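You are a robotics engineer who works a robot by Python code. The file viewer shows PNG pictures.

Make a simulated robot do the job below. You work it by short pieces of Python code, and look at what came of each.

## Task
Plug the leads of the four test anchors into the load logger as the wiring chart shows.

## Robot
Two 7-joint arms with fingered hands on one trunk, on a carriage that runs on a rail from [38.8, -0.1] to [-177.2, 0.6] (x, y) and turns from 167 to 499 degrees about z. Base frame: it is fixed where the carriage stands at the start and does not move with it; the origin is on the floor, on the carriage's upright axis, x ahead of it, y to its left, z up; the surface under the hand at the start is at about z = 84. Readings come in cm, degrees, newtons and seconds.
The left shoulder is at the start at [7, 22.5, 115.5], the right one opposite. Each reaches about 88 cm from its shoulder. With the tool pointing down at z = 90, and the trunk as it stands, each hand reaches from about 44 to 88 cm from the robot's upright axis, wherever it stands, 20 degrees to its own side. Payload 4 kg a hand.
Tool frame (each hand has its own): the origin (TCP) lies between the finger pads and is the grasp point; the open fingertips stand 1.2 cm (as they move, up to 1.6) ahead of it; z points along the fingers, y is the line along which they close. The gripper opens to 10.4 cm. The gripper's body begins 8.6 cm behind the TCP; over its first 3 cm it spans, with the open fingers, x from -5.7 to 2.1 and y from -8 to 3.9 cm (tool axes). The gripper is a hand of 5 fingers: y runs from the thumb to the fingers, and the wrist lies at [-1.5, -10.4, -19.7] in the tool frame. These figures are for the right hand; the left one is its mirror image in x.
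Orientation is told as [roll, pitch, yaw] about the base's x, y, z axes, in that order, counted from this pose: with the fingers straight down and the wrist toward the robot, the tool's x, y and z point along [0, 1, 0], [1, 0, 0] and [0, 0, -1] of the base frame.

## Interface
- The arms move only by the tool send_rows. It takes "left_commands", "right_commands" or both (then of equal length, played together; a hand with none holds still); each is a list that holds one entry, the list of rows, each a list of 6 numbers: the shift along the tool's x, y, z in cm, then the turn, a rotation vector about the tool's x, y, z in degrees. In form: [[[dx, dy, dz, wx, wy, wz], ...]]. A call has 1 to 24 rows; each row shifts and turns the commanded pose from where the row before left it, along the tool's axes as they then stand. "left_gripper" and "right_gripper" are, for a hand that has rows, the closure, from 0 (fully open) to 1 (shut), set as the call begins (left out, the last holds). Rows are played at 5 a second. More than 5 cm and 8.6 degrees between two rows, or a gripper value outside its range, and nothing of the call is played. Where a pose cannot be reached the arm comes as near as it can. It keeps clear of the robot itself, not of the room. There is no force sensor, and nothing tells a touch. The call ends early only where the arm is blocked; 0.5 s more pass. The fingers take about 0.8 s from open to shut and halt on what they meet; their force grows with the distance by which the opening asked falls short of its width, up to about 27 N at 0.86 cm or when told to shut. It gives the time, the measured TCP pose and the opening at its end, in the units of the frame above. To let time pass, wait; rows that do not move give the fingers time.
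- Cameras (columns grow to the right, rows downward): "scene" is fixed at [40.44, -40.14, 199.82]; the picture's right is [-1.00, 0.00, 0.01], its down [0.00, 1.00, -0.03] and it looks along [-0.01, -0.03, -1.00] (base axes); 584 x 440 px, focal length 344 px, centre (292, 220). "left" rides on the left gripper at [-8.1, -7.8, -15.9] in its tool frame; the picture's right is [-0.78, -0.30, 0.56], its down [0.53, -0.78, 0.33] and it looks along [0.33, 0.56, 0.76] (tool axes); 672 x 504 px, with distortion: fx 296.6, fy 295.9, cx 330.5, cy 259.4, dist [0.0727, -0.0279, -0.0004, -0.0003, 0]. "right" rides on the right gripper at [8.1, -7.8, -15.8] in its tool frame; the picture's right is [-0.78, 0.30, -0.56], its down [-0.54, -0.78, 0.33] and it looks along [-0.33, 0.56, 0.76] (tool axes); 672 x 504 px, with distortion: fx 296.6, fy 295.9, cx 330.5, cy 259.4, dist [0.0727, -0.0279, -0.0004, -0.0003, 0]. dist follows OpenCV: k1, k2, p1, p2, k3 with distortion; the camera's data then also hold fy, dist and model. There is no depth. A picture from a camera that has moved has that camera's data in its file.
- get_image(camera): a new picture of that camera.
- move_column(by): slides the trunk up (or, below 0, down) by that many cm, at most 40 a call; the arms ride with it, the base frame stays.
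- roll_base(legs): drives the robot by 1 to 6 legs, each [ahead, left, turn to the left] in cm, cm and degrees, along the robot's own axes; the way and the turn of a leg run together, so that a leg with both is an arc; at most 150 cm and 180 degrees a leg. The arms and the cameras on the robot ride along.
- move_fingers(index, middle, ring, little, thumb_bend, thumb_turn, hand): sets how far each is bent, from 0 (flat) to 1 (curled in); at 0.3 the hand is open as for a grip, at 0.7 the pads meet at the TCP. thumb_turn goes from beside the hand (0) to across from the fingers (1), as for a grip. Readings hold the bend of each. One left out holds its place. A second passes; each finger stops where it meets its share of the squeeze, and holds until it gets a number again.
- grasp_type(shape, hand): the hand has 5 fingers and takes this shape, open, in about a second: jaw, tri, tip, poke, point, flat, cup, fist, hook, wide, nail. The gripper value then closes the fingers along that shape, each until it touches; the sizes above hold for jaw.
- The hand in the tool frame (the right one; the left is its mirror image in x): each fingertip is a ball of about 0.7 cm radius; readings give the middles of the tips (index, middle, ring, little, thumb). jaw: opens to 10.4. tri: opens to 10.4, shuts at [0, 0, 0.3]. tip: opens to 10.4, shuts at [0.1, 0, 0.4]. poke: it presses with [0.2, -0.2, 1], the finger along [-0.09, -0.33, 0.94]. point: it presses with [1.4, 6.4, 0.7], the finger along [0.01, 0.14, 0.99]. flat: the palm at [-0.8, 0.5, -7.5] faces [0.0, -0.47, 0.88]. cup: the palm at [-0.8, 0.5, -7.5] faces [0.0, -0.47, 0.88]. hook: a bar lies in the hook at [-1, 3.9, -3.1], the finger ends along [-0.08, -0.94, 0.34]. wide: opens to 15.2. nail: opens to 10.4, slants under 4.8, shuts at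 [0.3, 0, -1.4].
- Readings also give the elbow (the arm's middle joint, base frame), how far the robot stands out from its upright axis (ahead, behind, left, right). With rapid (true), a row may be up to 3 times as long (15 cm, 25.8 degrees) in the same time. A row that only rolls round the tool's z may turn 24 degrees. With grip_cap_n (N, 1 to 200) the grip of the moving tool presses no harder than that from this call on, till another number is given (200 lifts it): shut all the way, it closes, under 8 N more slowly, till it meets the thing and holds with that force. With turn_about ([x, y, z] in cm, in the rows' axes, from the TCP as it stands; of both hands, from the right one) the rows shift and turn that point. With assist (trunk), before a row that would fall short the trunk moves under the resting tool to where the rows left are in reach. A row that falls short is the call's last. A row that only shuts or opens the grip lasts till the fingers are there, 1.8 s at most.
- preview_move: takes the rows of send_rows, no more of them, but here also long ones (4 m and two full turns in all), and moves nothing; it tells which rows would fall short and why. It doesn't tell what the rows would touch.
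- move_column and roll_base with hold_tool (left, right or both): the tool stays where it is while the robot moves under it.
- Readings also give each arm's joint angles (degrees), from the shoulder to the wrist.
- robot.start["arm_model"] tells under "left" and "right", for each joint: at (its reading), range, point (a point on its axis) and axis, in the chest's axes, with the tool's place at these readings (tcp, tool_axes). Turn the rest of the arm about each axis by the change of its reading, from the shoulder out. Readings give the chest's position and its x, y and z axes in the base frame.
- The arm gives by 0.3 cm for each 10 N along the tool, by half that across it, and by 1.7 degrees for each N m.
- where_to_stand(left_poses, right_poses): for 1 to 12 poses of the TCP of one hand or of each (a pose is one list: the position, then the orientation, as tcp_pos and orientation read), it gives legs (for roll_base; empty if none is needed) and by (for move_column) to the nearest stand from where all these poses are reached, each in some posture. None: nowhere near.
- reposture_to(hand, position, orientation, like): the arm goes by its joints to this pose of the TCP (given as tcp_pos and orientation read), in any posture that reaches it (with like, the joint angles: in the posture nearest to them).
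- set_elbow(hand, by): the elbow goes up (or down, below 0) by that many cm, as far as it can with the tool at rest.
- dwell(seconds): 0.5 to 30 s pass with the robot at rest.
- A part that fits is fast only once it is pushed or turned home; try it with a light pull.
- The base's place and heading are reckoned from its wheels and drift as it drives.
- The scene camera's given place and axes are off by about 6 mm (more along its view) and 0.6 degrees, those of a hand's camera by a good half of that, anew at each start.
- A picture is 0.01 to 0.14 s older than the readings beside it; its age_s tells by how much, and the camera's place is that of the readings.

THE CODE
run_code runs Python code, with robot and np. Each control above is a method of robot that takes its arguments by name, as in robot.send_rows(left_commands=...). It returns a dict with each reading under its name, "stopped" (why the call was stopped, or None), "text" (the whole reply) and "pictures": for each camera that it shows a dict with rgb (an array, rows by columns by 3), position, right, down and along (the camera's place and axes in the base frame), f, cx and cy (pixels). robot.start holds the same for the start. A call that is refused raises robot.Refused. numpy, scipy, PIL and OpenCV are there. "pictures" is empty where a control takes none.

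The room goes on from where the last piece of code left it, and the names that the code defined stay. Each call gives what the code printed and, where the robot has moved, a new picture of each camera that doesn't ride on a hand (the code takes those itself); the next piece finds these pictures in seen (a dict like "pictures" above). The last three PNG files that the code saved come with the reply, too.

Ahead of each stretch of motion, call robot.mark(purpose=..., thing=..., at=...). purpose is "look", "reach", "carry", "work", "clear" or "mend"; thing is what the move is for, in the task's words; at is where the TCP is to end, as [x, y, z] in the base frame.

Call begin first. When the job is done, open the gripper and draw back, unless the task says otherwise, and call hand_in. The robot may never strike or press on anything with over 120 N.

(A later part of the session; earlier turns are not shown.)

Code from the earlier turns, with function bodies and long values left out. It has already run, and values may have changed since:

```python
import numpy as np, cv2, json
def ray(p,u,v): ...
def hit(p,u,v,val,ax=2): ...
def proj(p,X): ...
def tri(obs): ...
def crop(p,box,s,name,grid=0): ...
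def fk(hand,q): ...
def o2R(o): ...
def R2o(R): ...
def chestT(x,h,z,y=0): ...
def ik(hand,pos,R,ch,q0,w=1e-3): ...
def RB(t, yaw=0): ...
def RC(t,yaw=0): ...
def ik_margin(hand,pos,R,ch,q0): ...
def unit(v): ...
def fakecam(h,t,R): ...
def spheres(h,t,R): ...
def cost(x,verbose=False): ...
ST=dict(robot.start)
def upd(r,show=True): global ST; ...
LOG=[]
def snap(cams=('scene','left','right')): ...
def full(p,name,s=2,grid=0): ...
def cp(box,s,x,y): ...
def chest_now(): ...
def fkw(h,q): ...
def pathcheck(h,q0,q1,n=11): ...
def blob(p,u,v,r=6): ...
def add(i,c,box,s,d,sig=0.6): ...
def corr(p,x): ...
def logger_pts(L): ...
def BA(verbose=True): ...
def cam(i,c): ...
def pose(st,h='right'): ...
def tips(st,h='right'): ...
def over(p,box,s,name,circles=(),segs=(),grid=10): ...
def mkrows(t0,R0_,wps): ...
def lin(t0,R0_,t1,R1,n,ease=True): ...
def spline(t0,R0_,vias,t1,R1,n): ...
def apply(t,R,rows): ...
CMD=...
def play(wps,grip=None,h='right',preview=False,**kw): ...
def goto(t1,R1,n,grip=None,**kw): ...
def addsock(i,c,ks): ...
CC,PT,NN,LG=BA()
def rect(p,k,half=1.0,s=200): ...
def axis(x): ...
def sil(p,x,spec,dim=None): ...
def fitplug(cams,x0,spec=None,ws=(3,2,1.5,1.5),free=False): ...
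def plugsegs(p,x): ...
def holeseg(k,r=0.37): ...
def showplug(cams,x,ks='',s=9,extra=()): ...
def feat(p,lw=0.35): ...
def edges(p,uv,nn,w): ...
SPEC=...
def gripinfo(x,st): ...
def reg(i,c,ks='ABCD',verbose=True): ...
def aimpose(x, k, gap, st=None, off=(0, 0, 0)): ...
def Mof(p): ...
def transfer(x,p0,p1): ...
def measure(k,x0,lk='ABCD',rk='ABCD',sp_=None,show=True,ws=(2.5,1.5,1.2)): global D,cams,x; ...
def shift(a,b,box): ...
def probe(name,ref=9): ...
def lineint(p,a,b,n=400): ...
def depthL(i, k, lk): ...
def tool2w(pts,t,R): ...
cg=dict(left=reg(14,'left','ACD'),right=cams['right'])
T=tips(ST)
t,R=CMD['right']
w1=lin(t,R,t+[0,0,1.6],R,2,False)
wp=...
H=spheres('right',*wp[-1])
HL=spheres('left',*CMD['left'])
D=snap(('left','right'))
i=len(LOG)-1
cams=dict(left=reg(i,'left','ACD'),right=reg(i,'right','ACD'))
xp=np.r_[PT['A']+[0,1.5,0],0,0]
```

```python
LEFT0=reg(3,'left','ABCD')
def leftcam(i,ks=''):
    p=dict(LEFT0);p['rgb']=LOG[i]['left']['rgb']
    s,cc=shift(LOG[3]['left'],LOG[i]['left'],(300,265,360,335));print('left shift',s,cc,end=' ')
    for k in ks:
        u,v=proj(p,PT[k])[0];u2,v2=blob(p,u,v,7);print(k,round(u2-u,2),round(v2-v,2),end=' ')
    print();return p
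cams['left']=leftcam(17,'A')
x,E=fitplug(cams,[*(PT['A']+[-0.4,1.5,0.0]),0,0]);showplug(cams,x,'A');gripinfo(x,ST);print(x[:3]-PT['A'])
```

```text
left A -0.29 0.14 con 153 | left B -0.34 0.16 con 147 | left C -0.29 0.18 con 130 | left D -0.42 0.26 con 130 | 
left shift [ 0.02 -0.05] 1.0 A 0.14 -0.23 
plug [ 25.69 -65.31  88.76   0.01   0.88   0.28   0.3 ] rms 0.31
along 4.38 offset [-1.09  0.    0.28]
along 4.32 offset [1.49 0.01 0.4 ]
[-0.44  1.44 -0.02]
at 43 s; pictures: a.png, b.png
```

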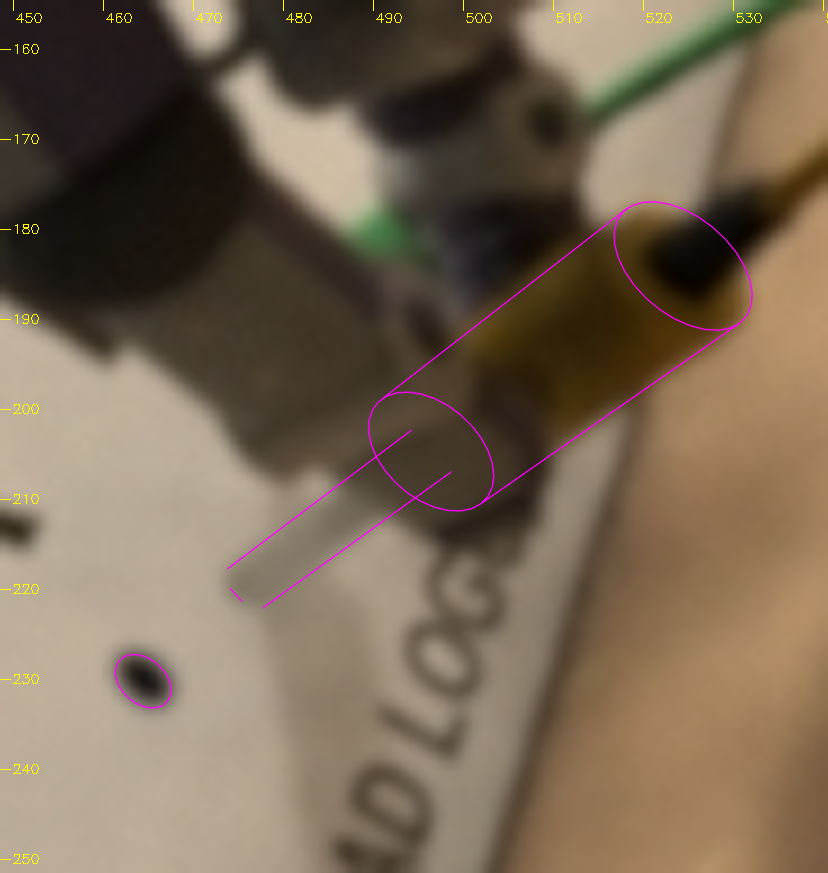

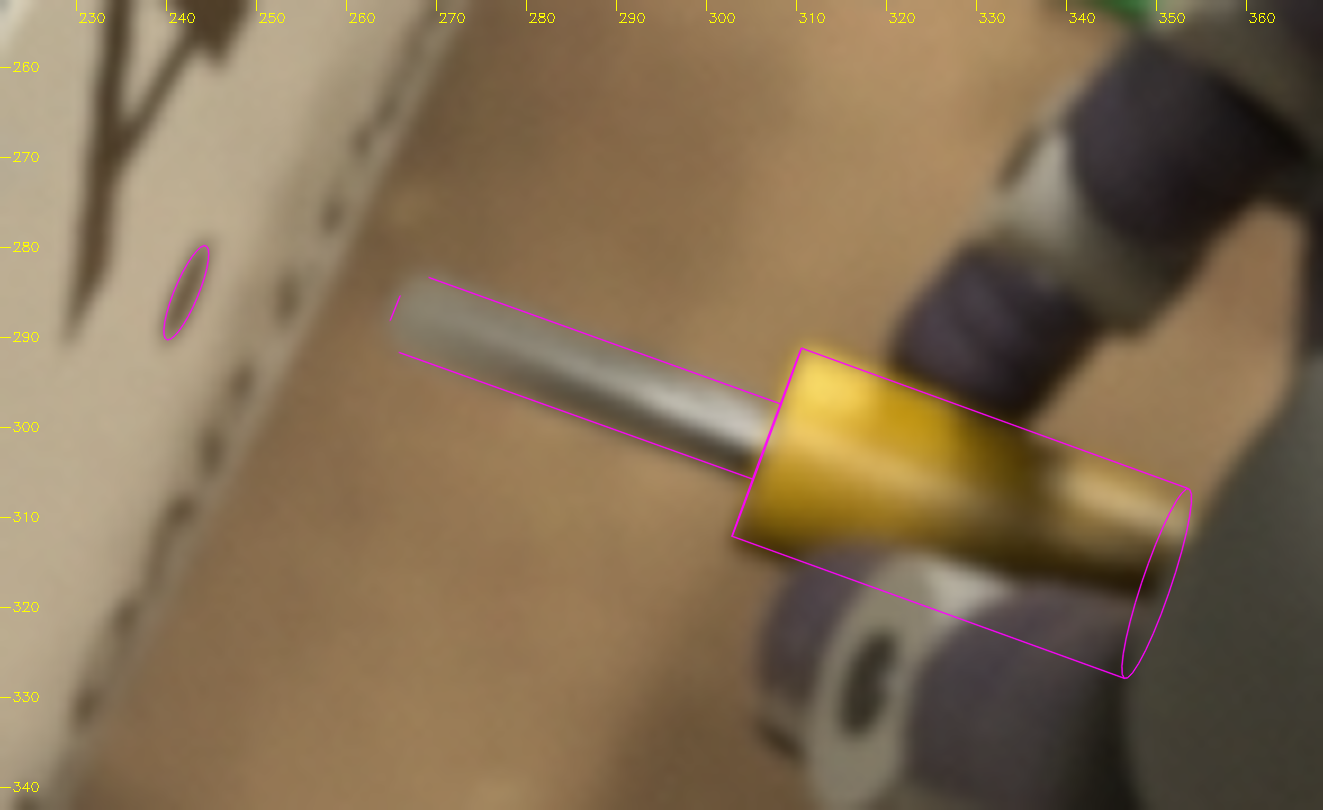

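```python
def measure(k,x0,lk='',rk='ABCD',sp_=None,show=True,ws=(2.5,1.5,1.2)):
    global cams,x,D
    D=snap(('left','right'));i=len(LOG)-1
    cams=dict(left=leftcam(i,lk),right=reg(i,'right',rk))
    x,E=fitplug(cams,x0,sp_ or SPEC,ws);gripinfo(x,ST);print('tip - socket',x[:3]-PT[k]);D['x']=x;D['cams']=cams
    if show: showplug(cams,x,k)
    return x
x[4]=0.4
t1,R1=aimpose(x,'A',0.35);goto(t1,R1,4)
sp2=dict(left=[('pin',1,.45,2.0),('pin',-1,.45,2.0),('body',1,5.5,5.9),('body',-1,5.0,5.9)],right=SPEC['right'])
measure('A',[*(PT['A']+[0,.35,0]),0,0],'','ACD',sp2);
```

```text
right [26.53, -61.78, 89.37] [23.4, 0.1, 179.4] w 0.96 q [35.5, -1.6, -45.8, 63.2, -18.4, -99.9, 135.9] tips [0.11, 1.28, 0.45] [0.17, -1.3, 0.35] err [ 0.05 -0.03 -0.13]
snap 18
left shift [ 0.02 -0.08] 1.0 
right A 2.95 0.66 con 41 | right C 2.23 0.46 con 29 | right D 9.71 5.71 con 3 | 
plug [ 26.27 -66.45  88.75   0.46   0.47   0.29   0.3 ] rms 0.25
along 4.41 offset [-0.98 -0.01  0.29]
along 4.35 offset [1.6  0.02 0.41]
tip - socket [ 0.14  0.31 -0.03]
at 44 s; pictures: scene, a.png, b.png
```

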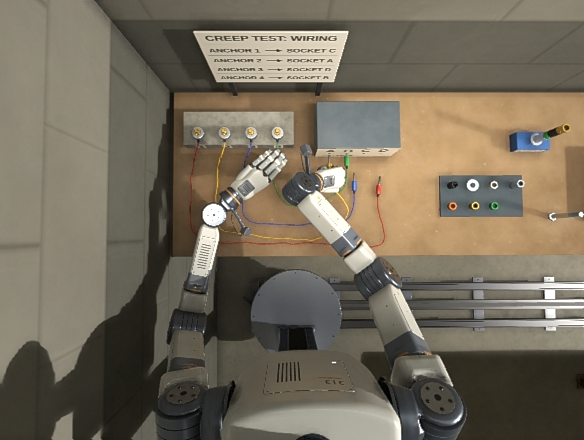

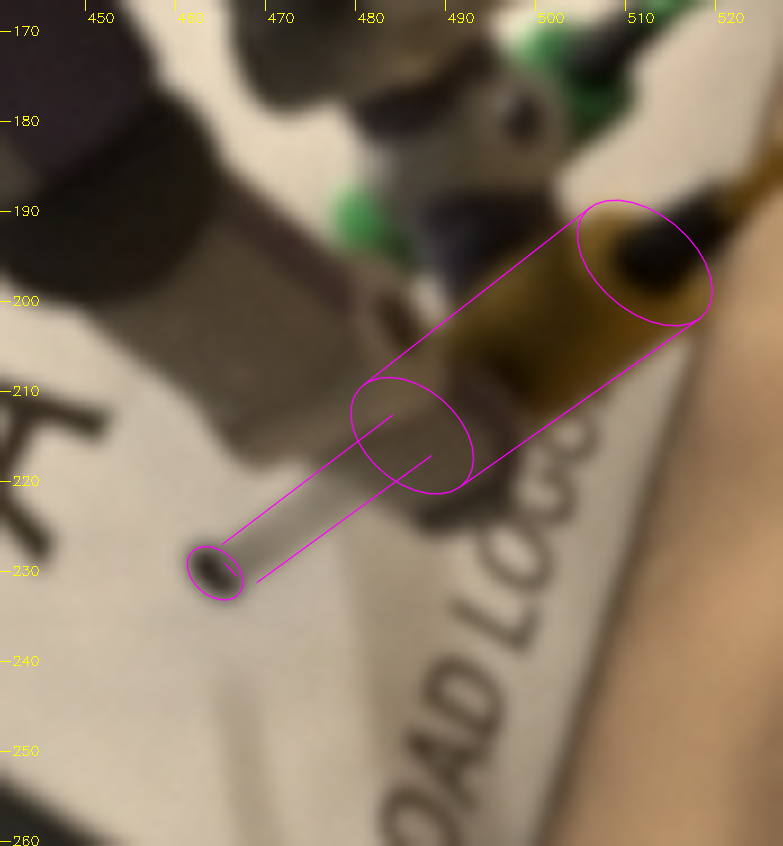

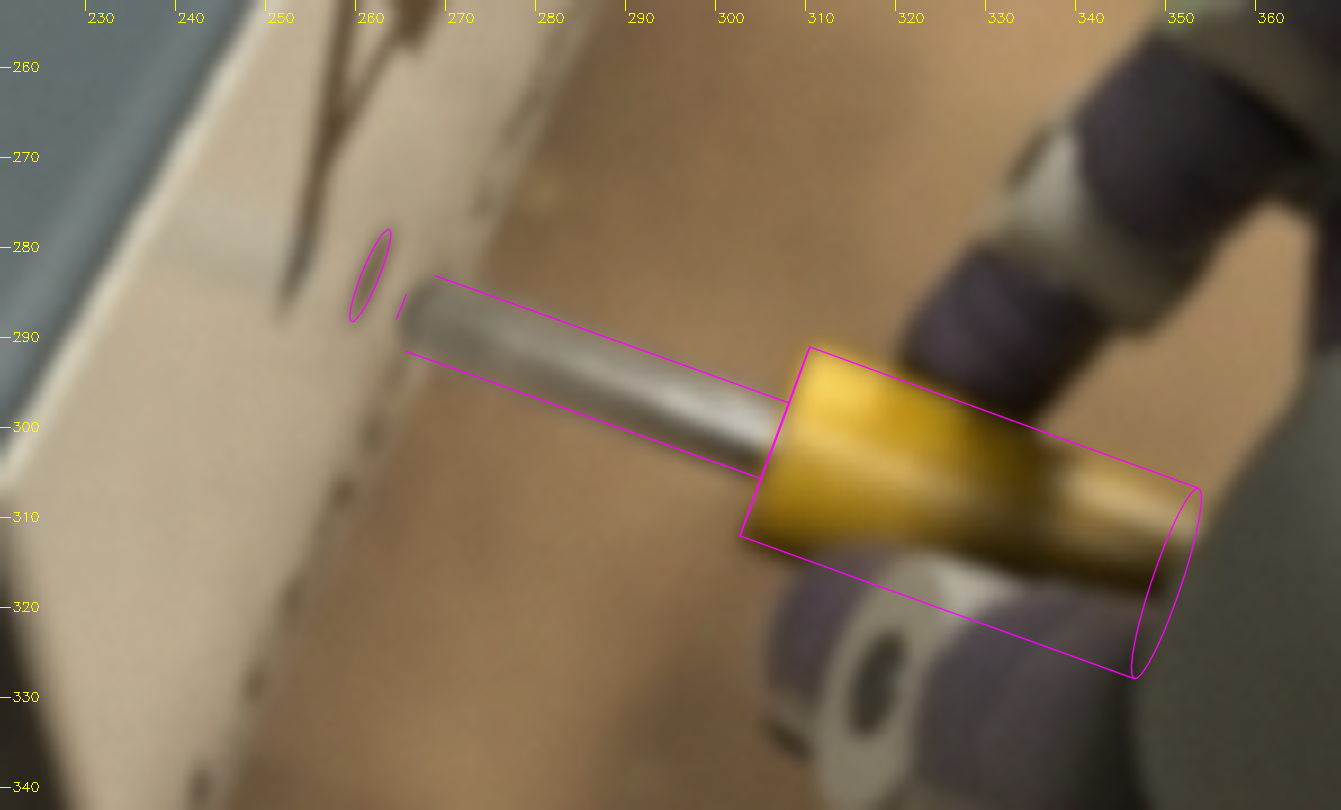

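```python
robot.mark(purpose='work',thing='plug of anchor 2 (yellow lead) into socket A',at=[26.35,-64.1,89.5])
def enter(k,x,depth=1.0):
    t,R=CMD['right'];e=x[:3]-PT[k];c=np.array([-e[0],0,-e[2]])
    play([(t+c+[0,-0.08,0],R),(t+c+[0,-e[1],0],R),(t+c+[0,-e[1]-0.3*depth,0],R),(t+c+[0,-e[1]-0.65*depth,0],R),(t+c+[0,-e[1]-depth,0],R)])
def look(k,depth):
    global D,cams
    D=snap(('left','right'));i=len(LOG)-1;cams=dict(left=leftcam(i),right=corr(LOG[i]['right'],CC['right']))
    showplug(cams,np.r_[PT[k]+[0,-depth,0],0,0],k)
enter('A',x);look('A',1.0)
```

```text
right [26.27, -63.06, 89.38] [23.5, 0.1, 179.4] w 0.96 q [38.6, -1.1, -48.6, 59.8, -14.5, -98.7, 137.7] tips [0.11, 1.28, 0.45] [0.12, -1.32, 0.33] err [-0.07 -0.01 -0.16]
snap 19
left shift [-0.03 -0.09] 1.0
at 46 s; pictures: scene, a.png, b.png
```

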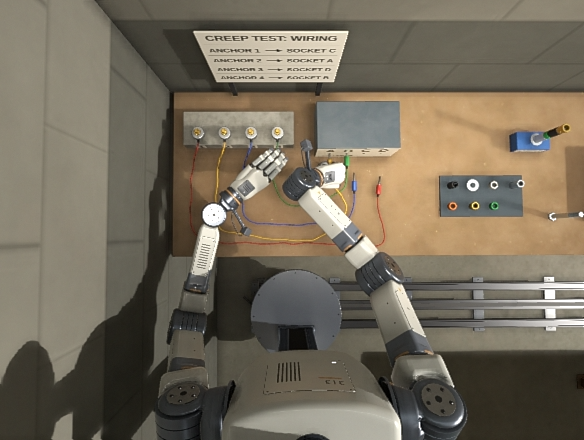

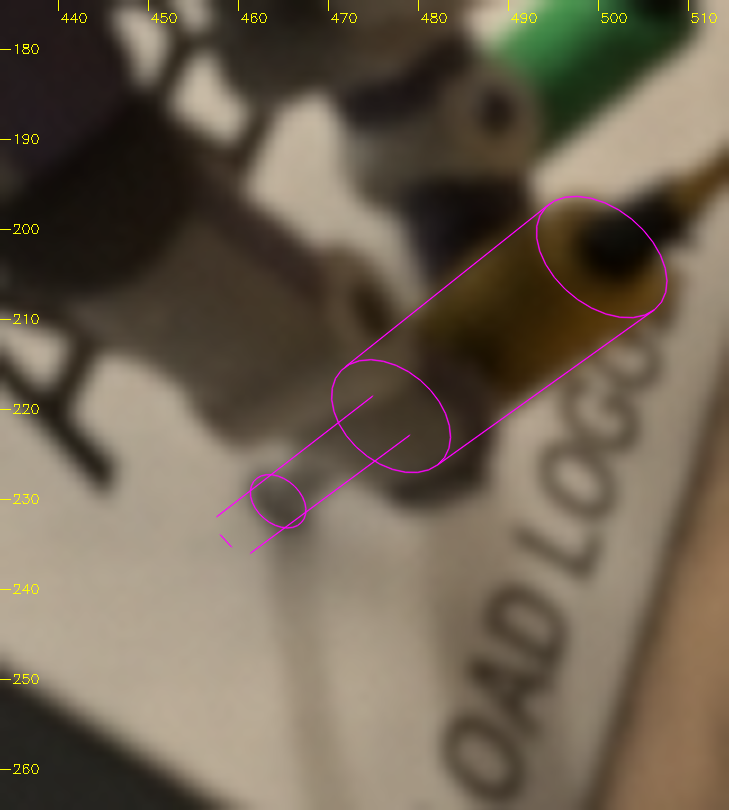

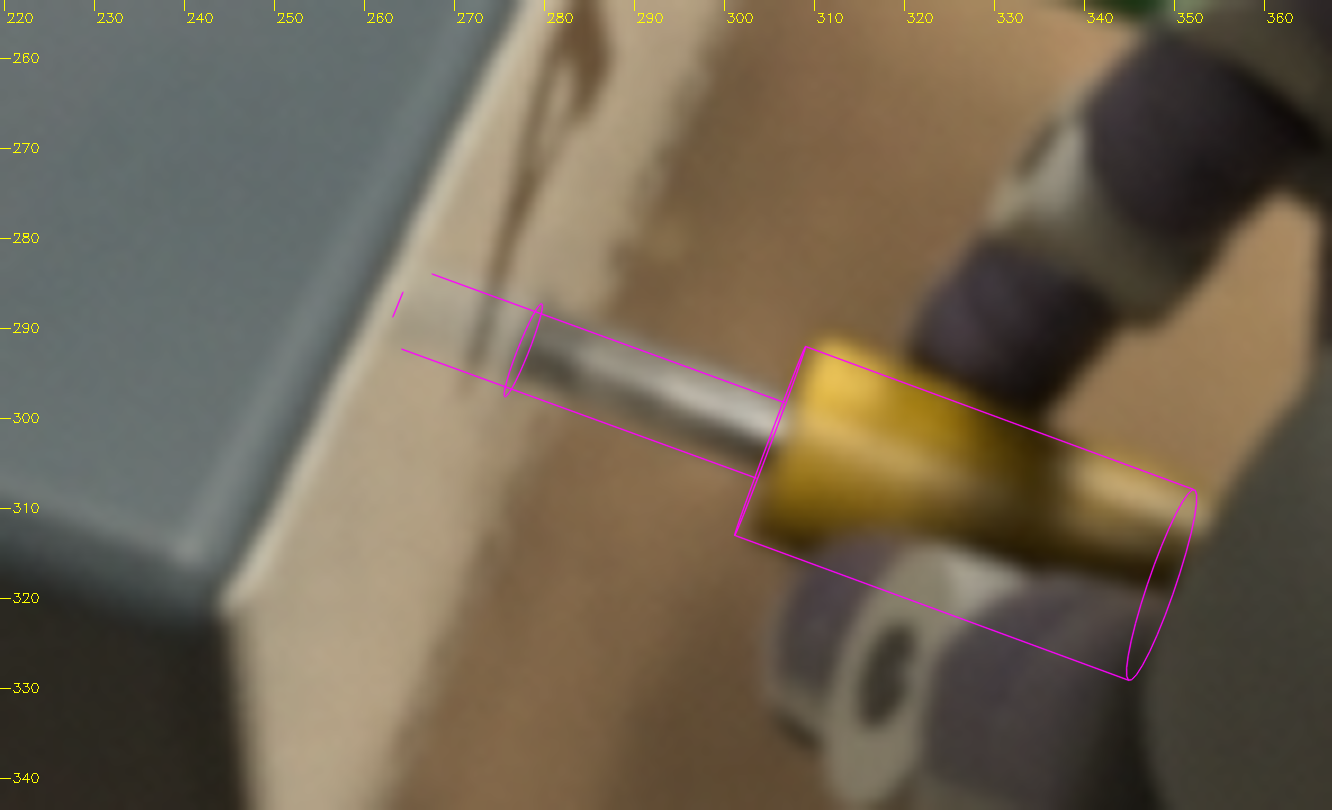

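```python
t,R=CMD['right'];tA=t.copy();goto(t+[0,-2.1,0],R,7)
look('A',2.0);crop(D['right'],(240,250,380,360),8,'b.png',10)
```

```text
right [26.33, -64.93, 89.59] [23.5, -0.1, 179.1] w 0.89 q [43.6, -1.5, -53.4, 53.1, -8.3, -96.3, 140.5] tips [0.11, 1.28, 0.45] [-0.2, -1.22, 0.38] err [-0.01  0.22  0.05]
snap 20
left shift [0.38 0.56] 0.998
at 47 s; pictures: scene, a.png, b.png
```

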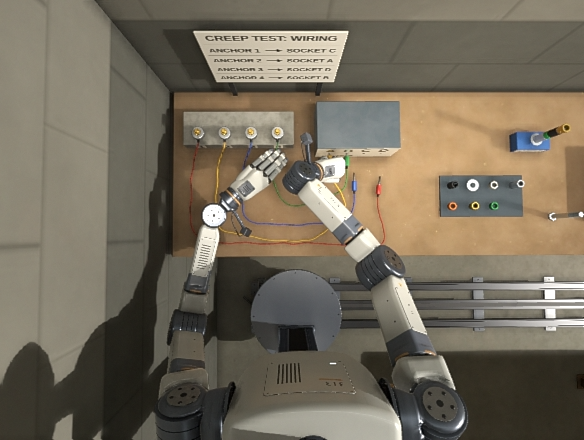

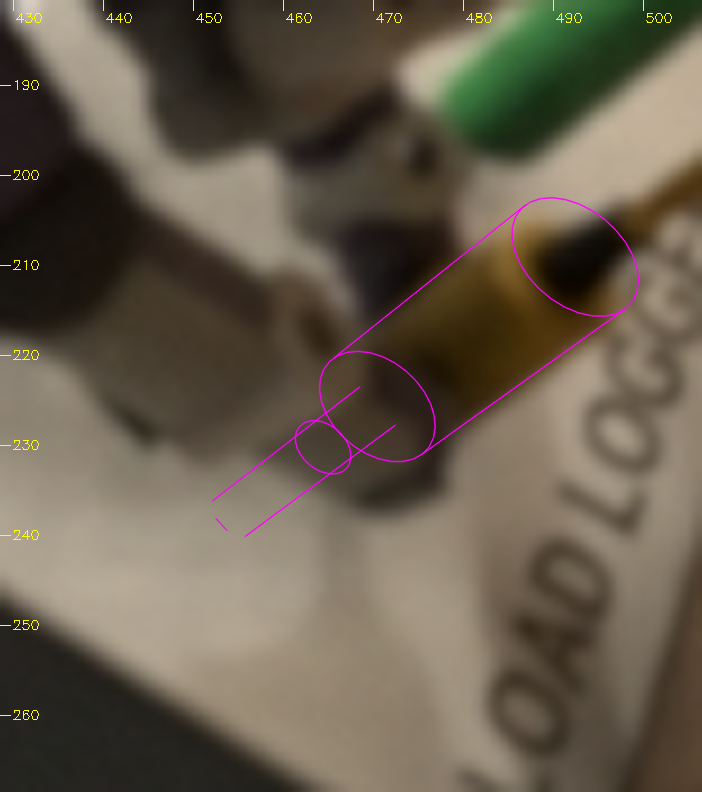

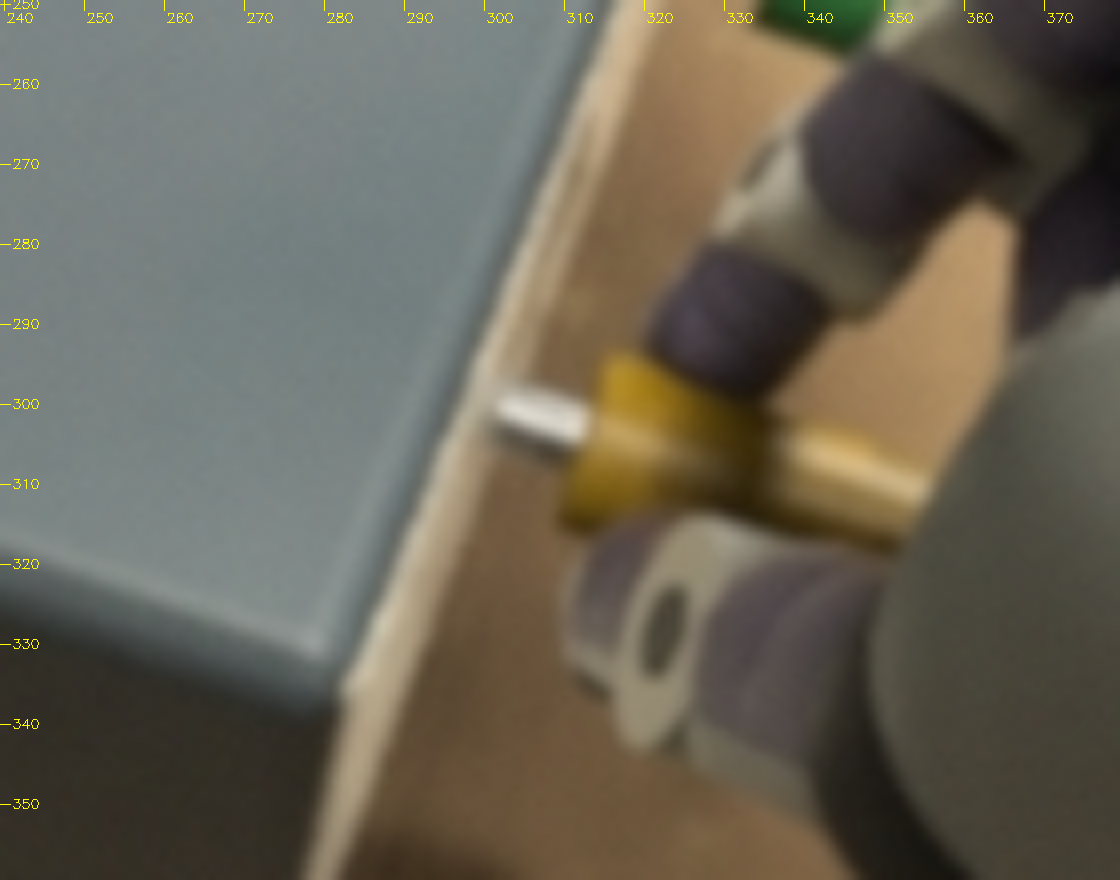

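```python
look('A',2.2);crop(D['right'],(270,260,380,350),8,'c.png',10)
t,R=CMD['right'];goto(t+[0,-0.5,0],R,3)
look('A',2.6);crop(D['right'],(270,260,380,350),8,'b.png',10)
```

```text
snap 21
left shift [0.38 0.56] 0.998 
right [26.37, -65.22, 89.6] [23.4, 0.1, 179.0] w 0.99 q [44.9, -1.4, -55.0, 51.5, -6.4, -95.5, 141.2] tips [0.11, 1.28, 0.45] [-0.1, -1.19, 0.24] err [0.03 0.43 0.06]
snap 22
left shift [0.4 0.5] 0.998
at 48 s; pictures: scene, c.png, a.png, b.png
```

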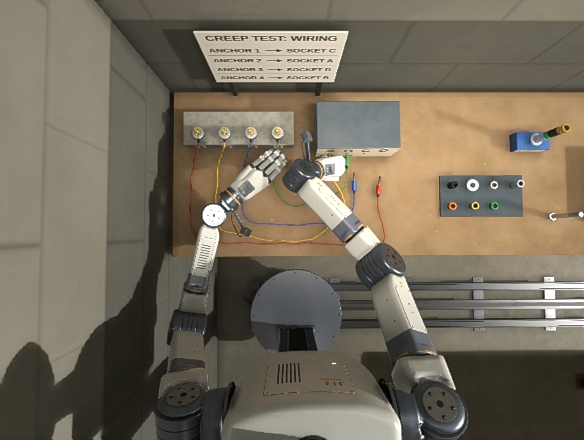

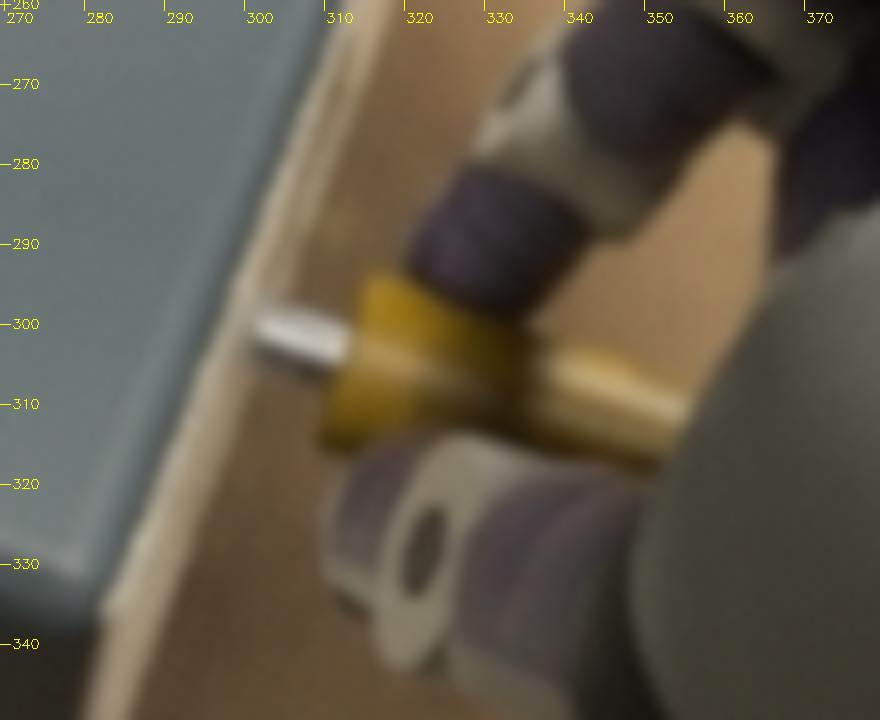

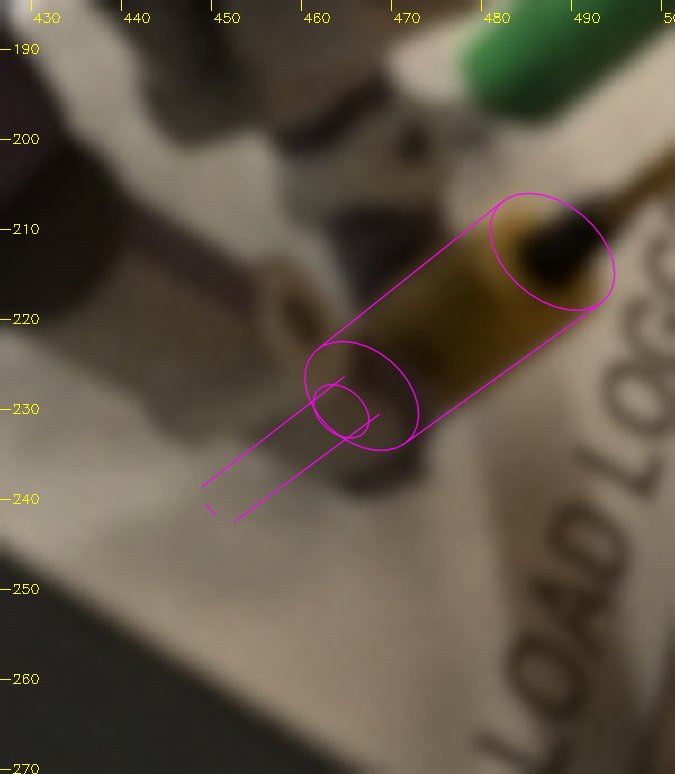

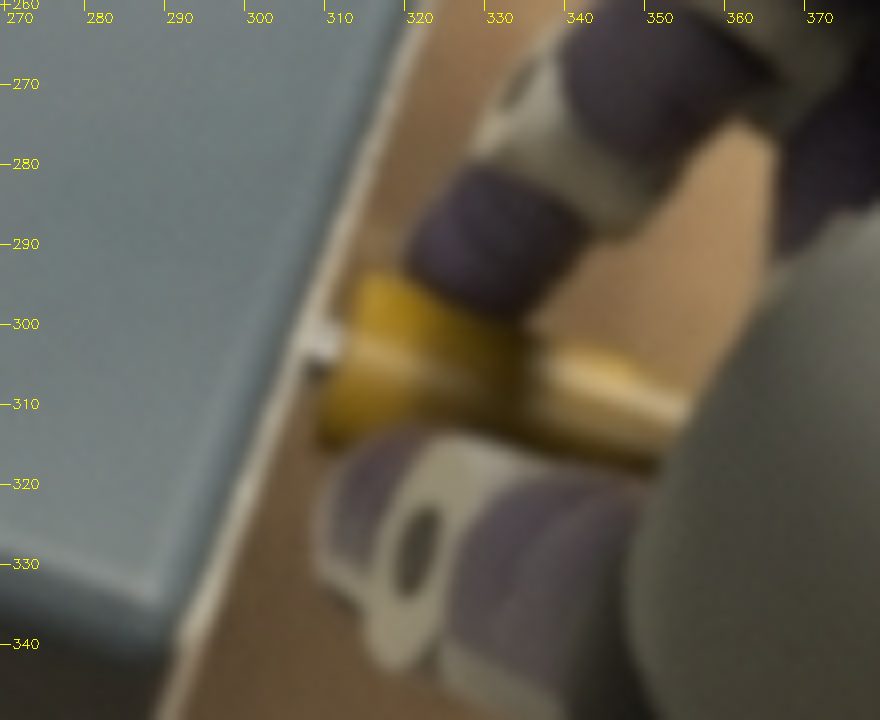

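```python
t,R=CMD['right'];goto(t+[0,-0.65,0],R,3)
look('A',3.0);crop(D['right'],(270,260,380,350),8,'b.png',10)
```

```text
right [26.36, -65.66, 89.46] [23.4, 0.1, 179.0] w 0.88 q [47.4, -0.9, -59.5, 49.8, -1.3, -94.8, 143.2] tips [0.11, 1.28, 0.45] [-0.11, -1.28, 0.32] err [ 0.02  0.64 -0.08]
snap 23
left shift [0.87 0.96] 0.998
at 50 s; pictures: scene, a.png, b.png
```

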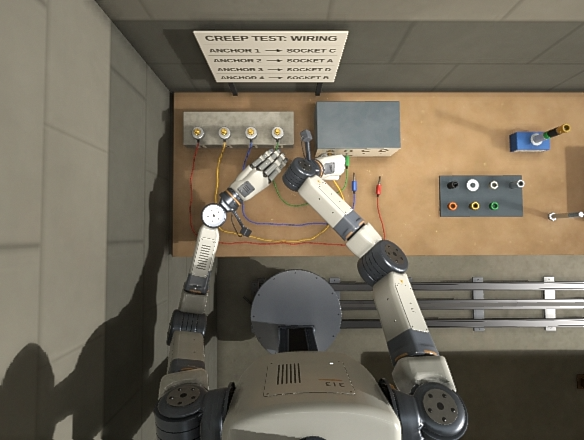

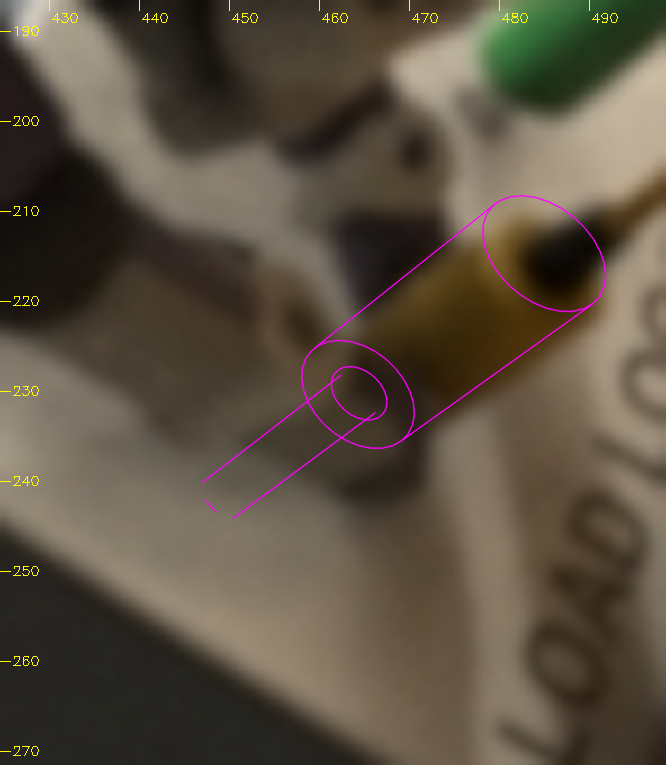

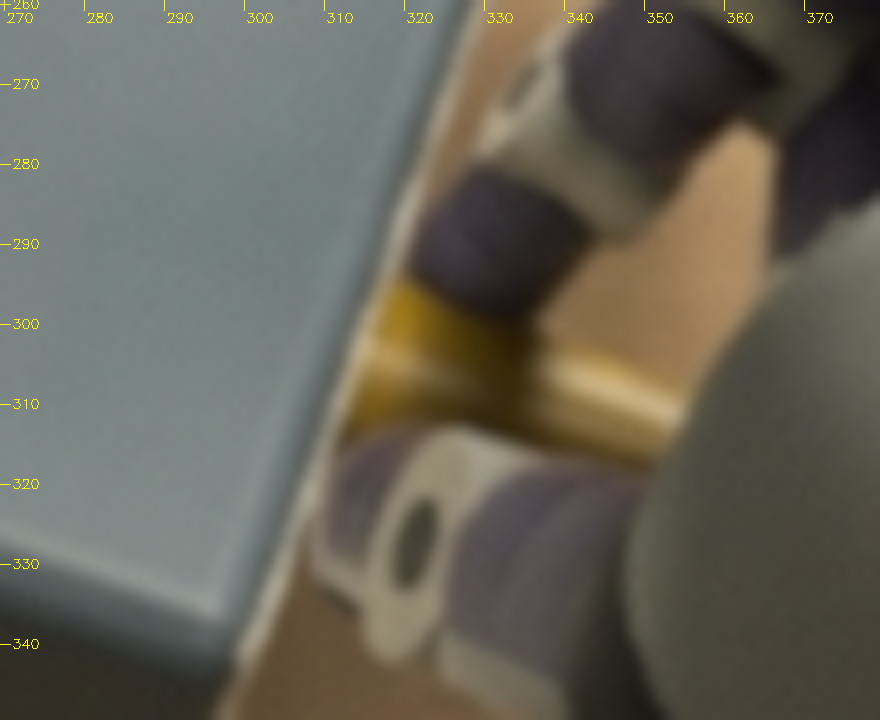

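```python
t,R=CMD['right'];goto(t+[0,1.15,0],R,4)
look('A',3.0);crop(D['right'],(270,260,380,350),8,'b.png',10)
```

```text
right [26.27, -65.34, 89.51] [23.7, 0.0, 179.4] w 0.9 q [46.4, 0.1, -59.6, 52.7, -2.0, -95.9, 143.6] tips [0.11, 1.28, 0.45] [0.19, -1.22, 0.26] err [-0.07 -0.19 -0.03]
snap 24
left shift [-0.01 -0.1 ] 0.999
at 51 s; pictures: scene, a.png, b.png
```

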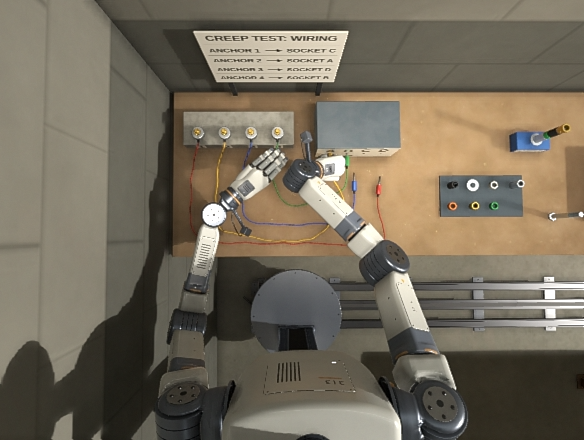

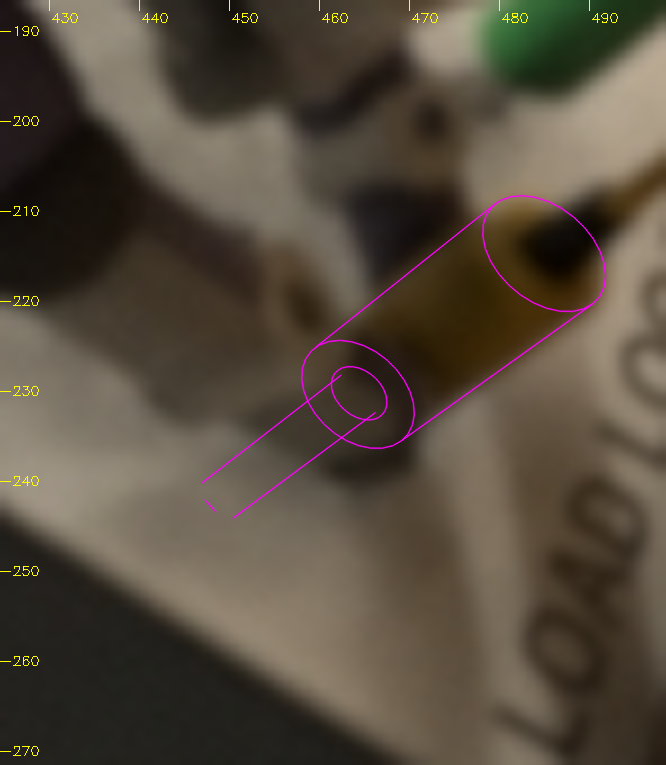

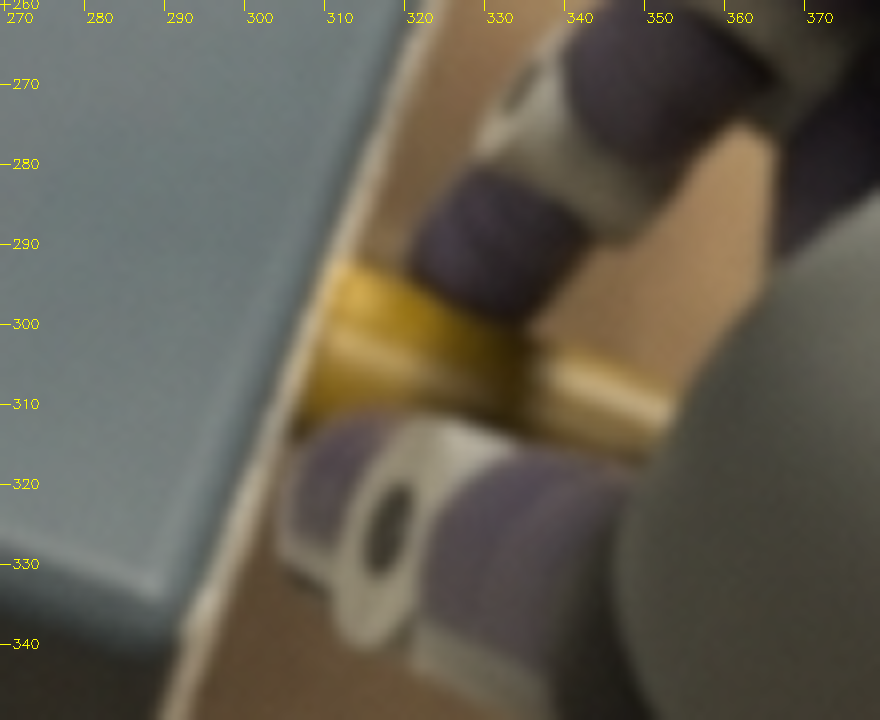

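```python
t,R=CMD['right'];goto(t+[0,0.25,0],R,1)
look('A',3.0);crop(D['right'],(270,260,380,350),8,'b.png',10)
```

```text
right [26.42, -65.16, 89.59] [23.8, 0.0, 179.4] w 0.89 q [46.1, 0.4, -59.7, 53.5, -2.1, -96.2, 143.7] tips [0.09, 1.16, 0.47] [0.49, -1.21, 0.3] err [ 0.08 -0.26  0.05]
snap 25
left shift [-0.28 -0.25] 0.993
at 51 s; pictures: scene, a.png, b.png
```

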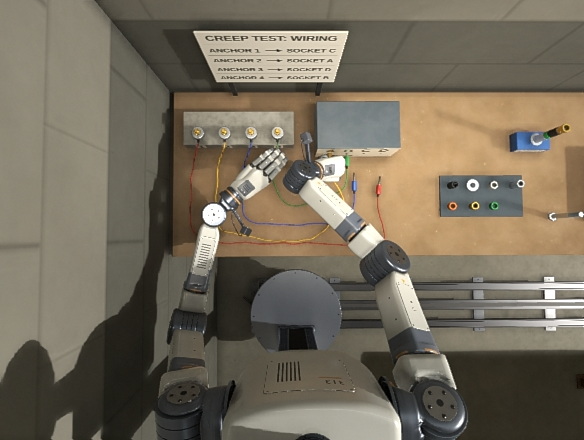

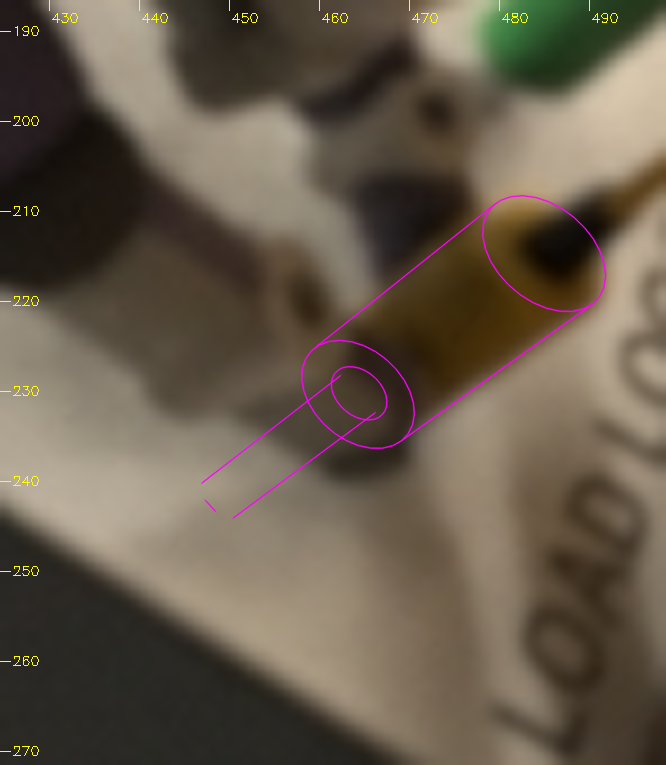

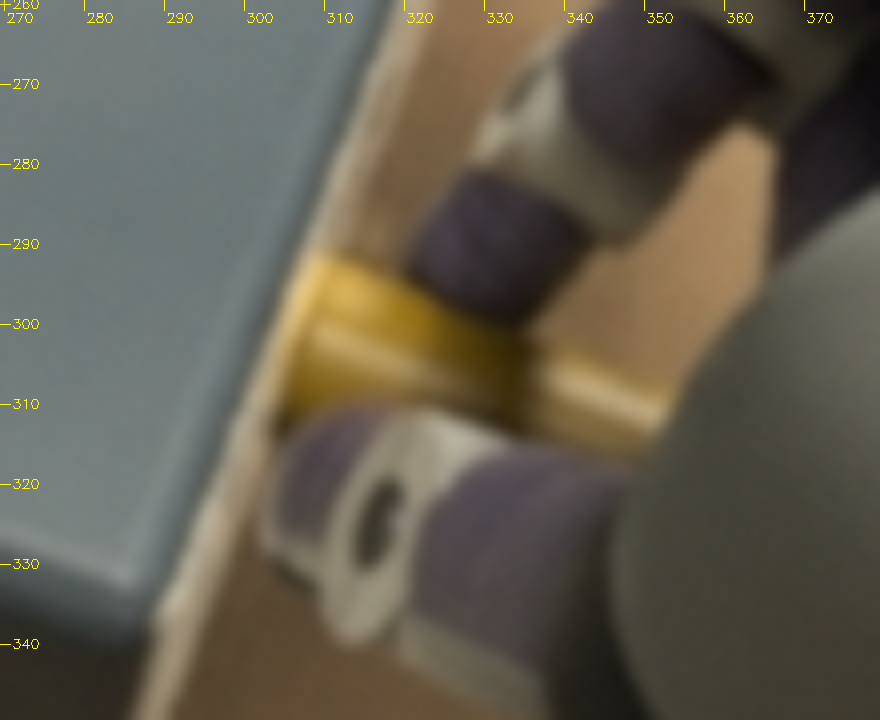

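```python
robot.mark(purpose='clear',thing='plug of anchor 2 (yellow lead)',at=[26.3,-64.3,91.8])
t,R=CMD['right'];play([(t,R),(t,R)],grip=0.70)
robot.mark(purpose='mend',thing='plug of anchor 4 (green lead), not yet home in socket B',at=[20.55,-63.7,89.15])
play(spline(t,R,[[26.3,-64.4,91.2],[23.4,-63.9,92.4],[20.6,-63.7,91.2]],np.array([20.55,-63.7,89.15]),RB(24,0),11))
look('B',2.0);T=tips(ST);print(T[[0,4]]);full(D['right'],'c.png')
```

```text
right [26.44, -65.02, 89.48] [23.6, 0.0, 179.2] w 3.07 q [45.9, 0.4, -59.6, 53.7, -2.1, -96.5, 143.8] tips [-0.05, 2.24, 0.45] [0.12, -2.35, 0.35] err [ 0.1  -0.12 -0.06]
right [20.51, -63.77, 89.21] [24.0, 0.0, 180.0] w 3.07 q [42.1, 10.5, -58.6, 65.5, -1.3, -97.1, 141.8] tips [-0.05, 2.24, 0.45] [0.12, -2.35, 0.35] err [-0.04 -0.07  0.06]
snap 26
left shift [ 0.02 -0.03] 1.0 
[[ 18.27 -63.91  88.78]
 [ 22.86 -64.02  88.94]]
at 55 s; pictures: scene, a.png, b.png, c.png
```

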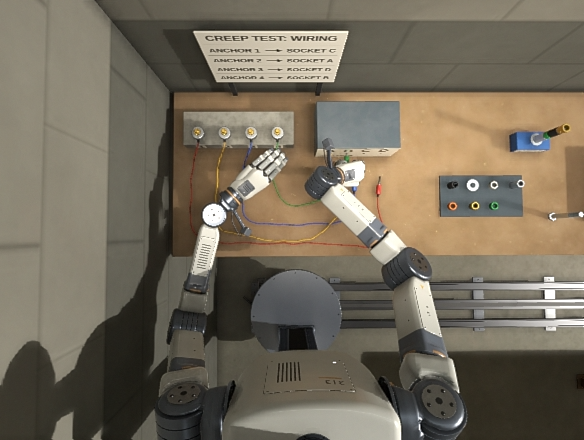

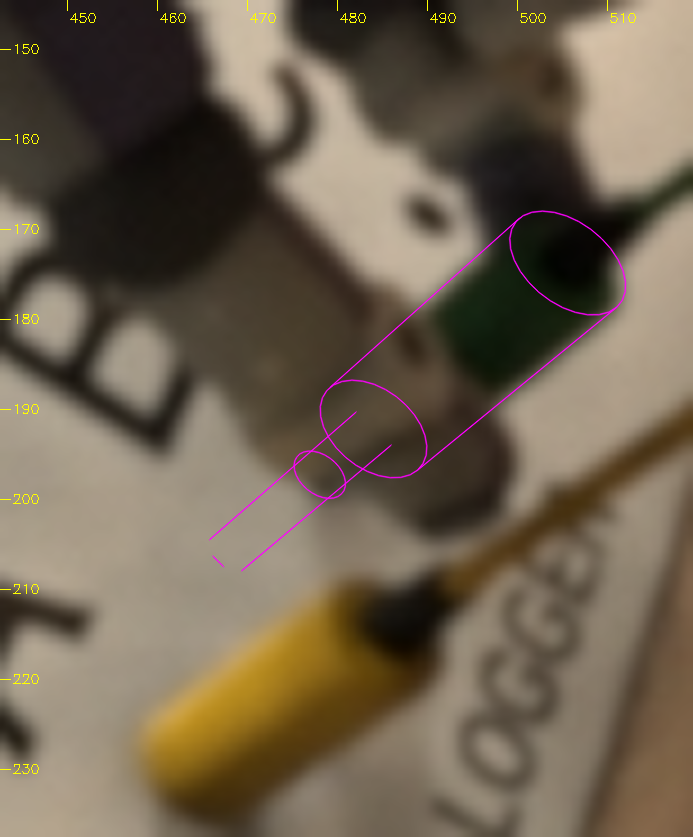

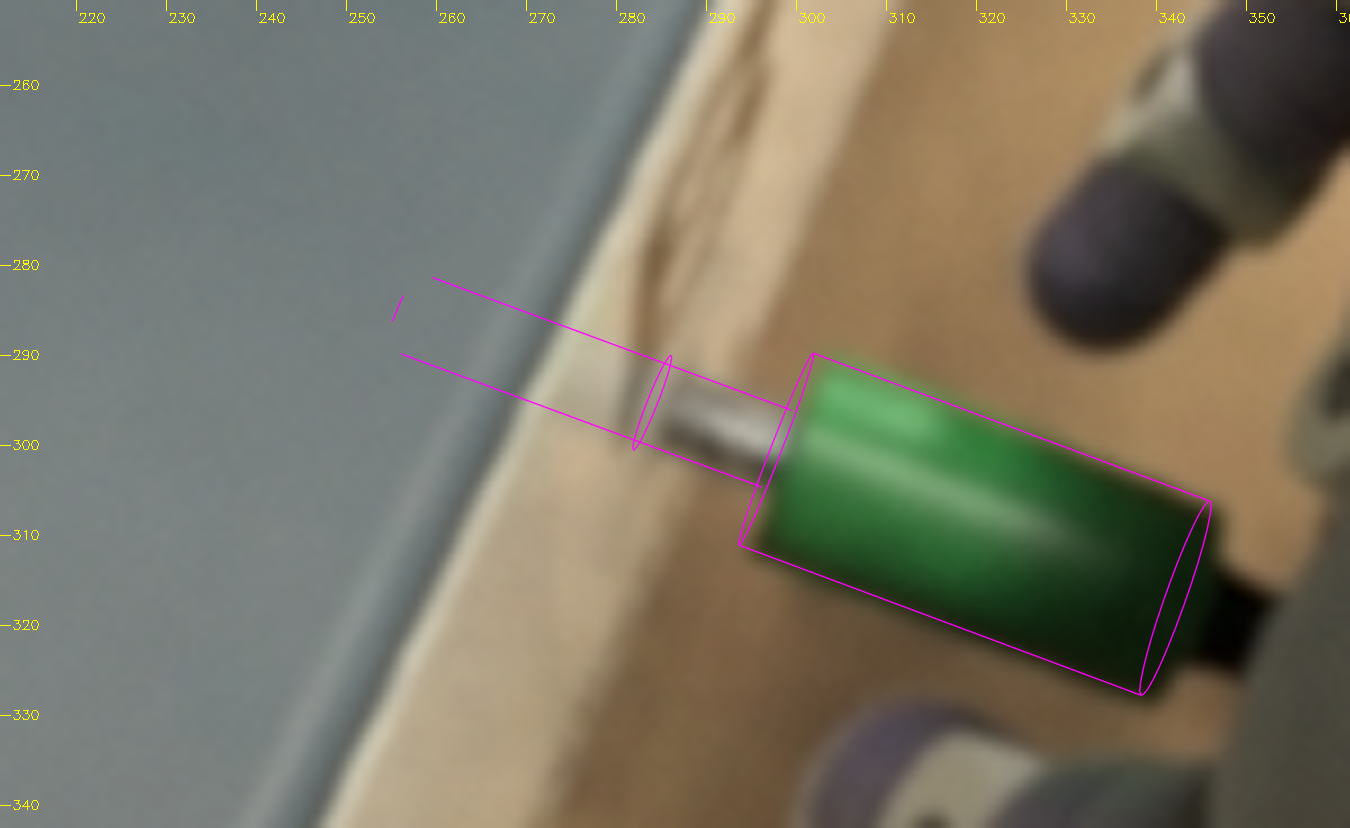

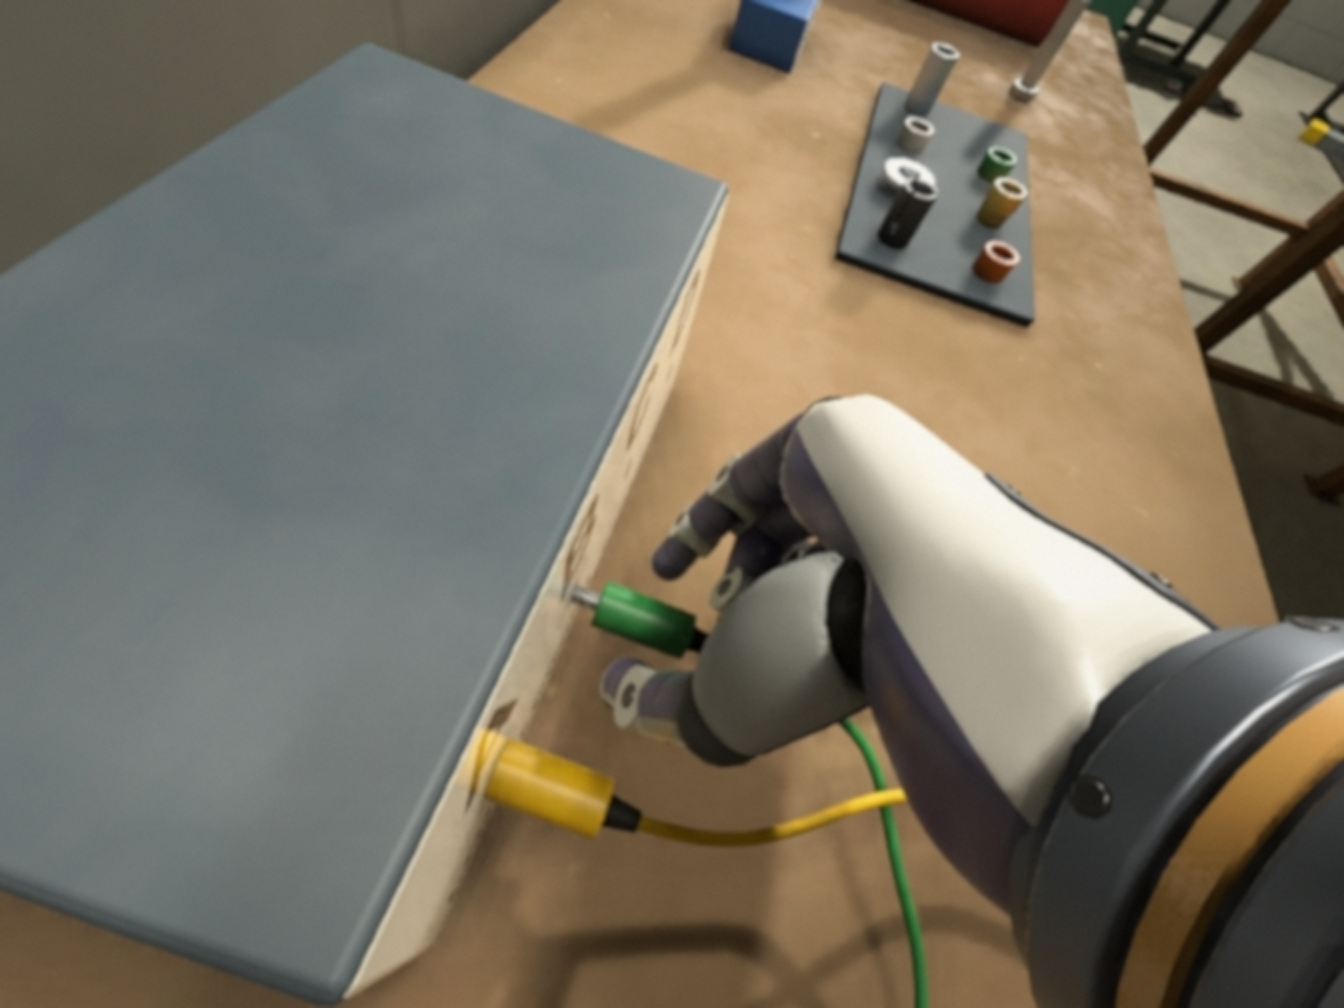

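```python
crop(D['right'],(215,345,335,435),10,'c.png',10)
t,R=CMD['right'];play([(t,R)],grip=1.0,grip_cap_n=20)
robot.mark(purpose='work',thing='plug of anchor 4 (green lead) home in socket B',at=[20.55,-65.0,89.15])
goto(t+[0,-2.05,0],R,7)
look('B',3.0);crop(D['right'],(270,260,380,350),8,'b.png',10)
```

```text
right [20.53, -63.79, 89.19] [24.0, 0.0, 179.9] w 0.81 q [42.1, 10.4, -58.6, 65.4, -1.3, -97.1, 141.9] tips [0.09, 1.03, 0.41] [0.04, -1.34, 0.35] err [-0.02 -0.09  0.04]
right [20.45, -64.97, 89.16] [23.4, -0.1, 179.8] w 0.81 q [43.8, 8.4, -58.0, 60.2, -1.0, -94.9, 140.8] tips [0.09, 1.03, 0.41] [-0.22, -1.38, 0.17] err [-0.1   0.78  0.01]
snap 27
left shift [0.78 0.97] 0.998
at 59 s; pictures: scene, c.png, a.png, b.png
```

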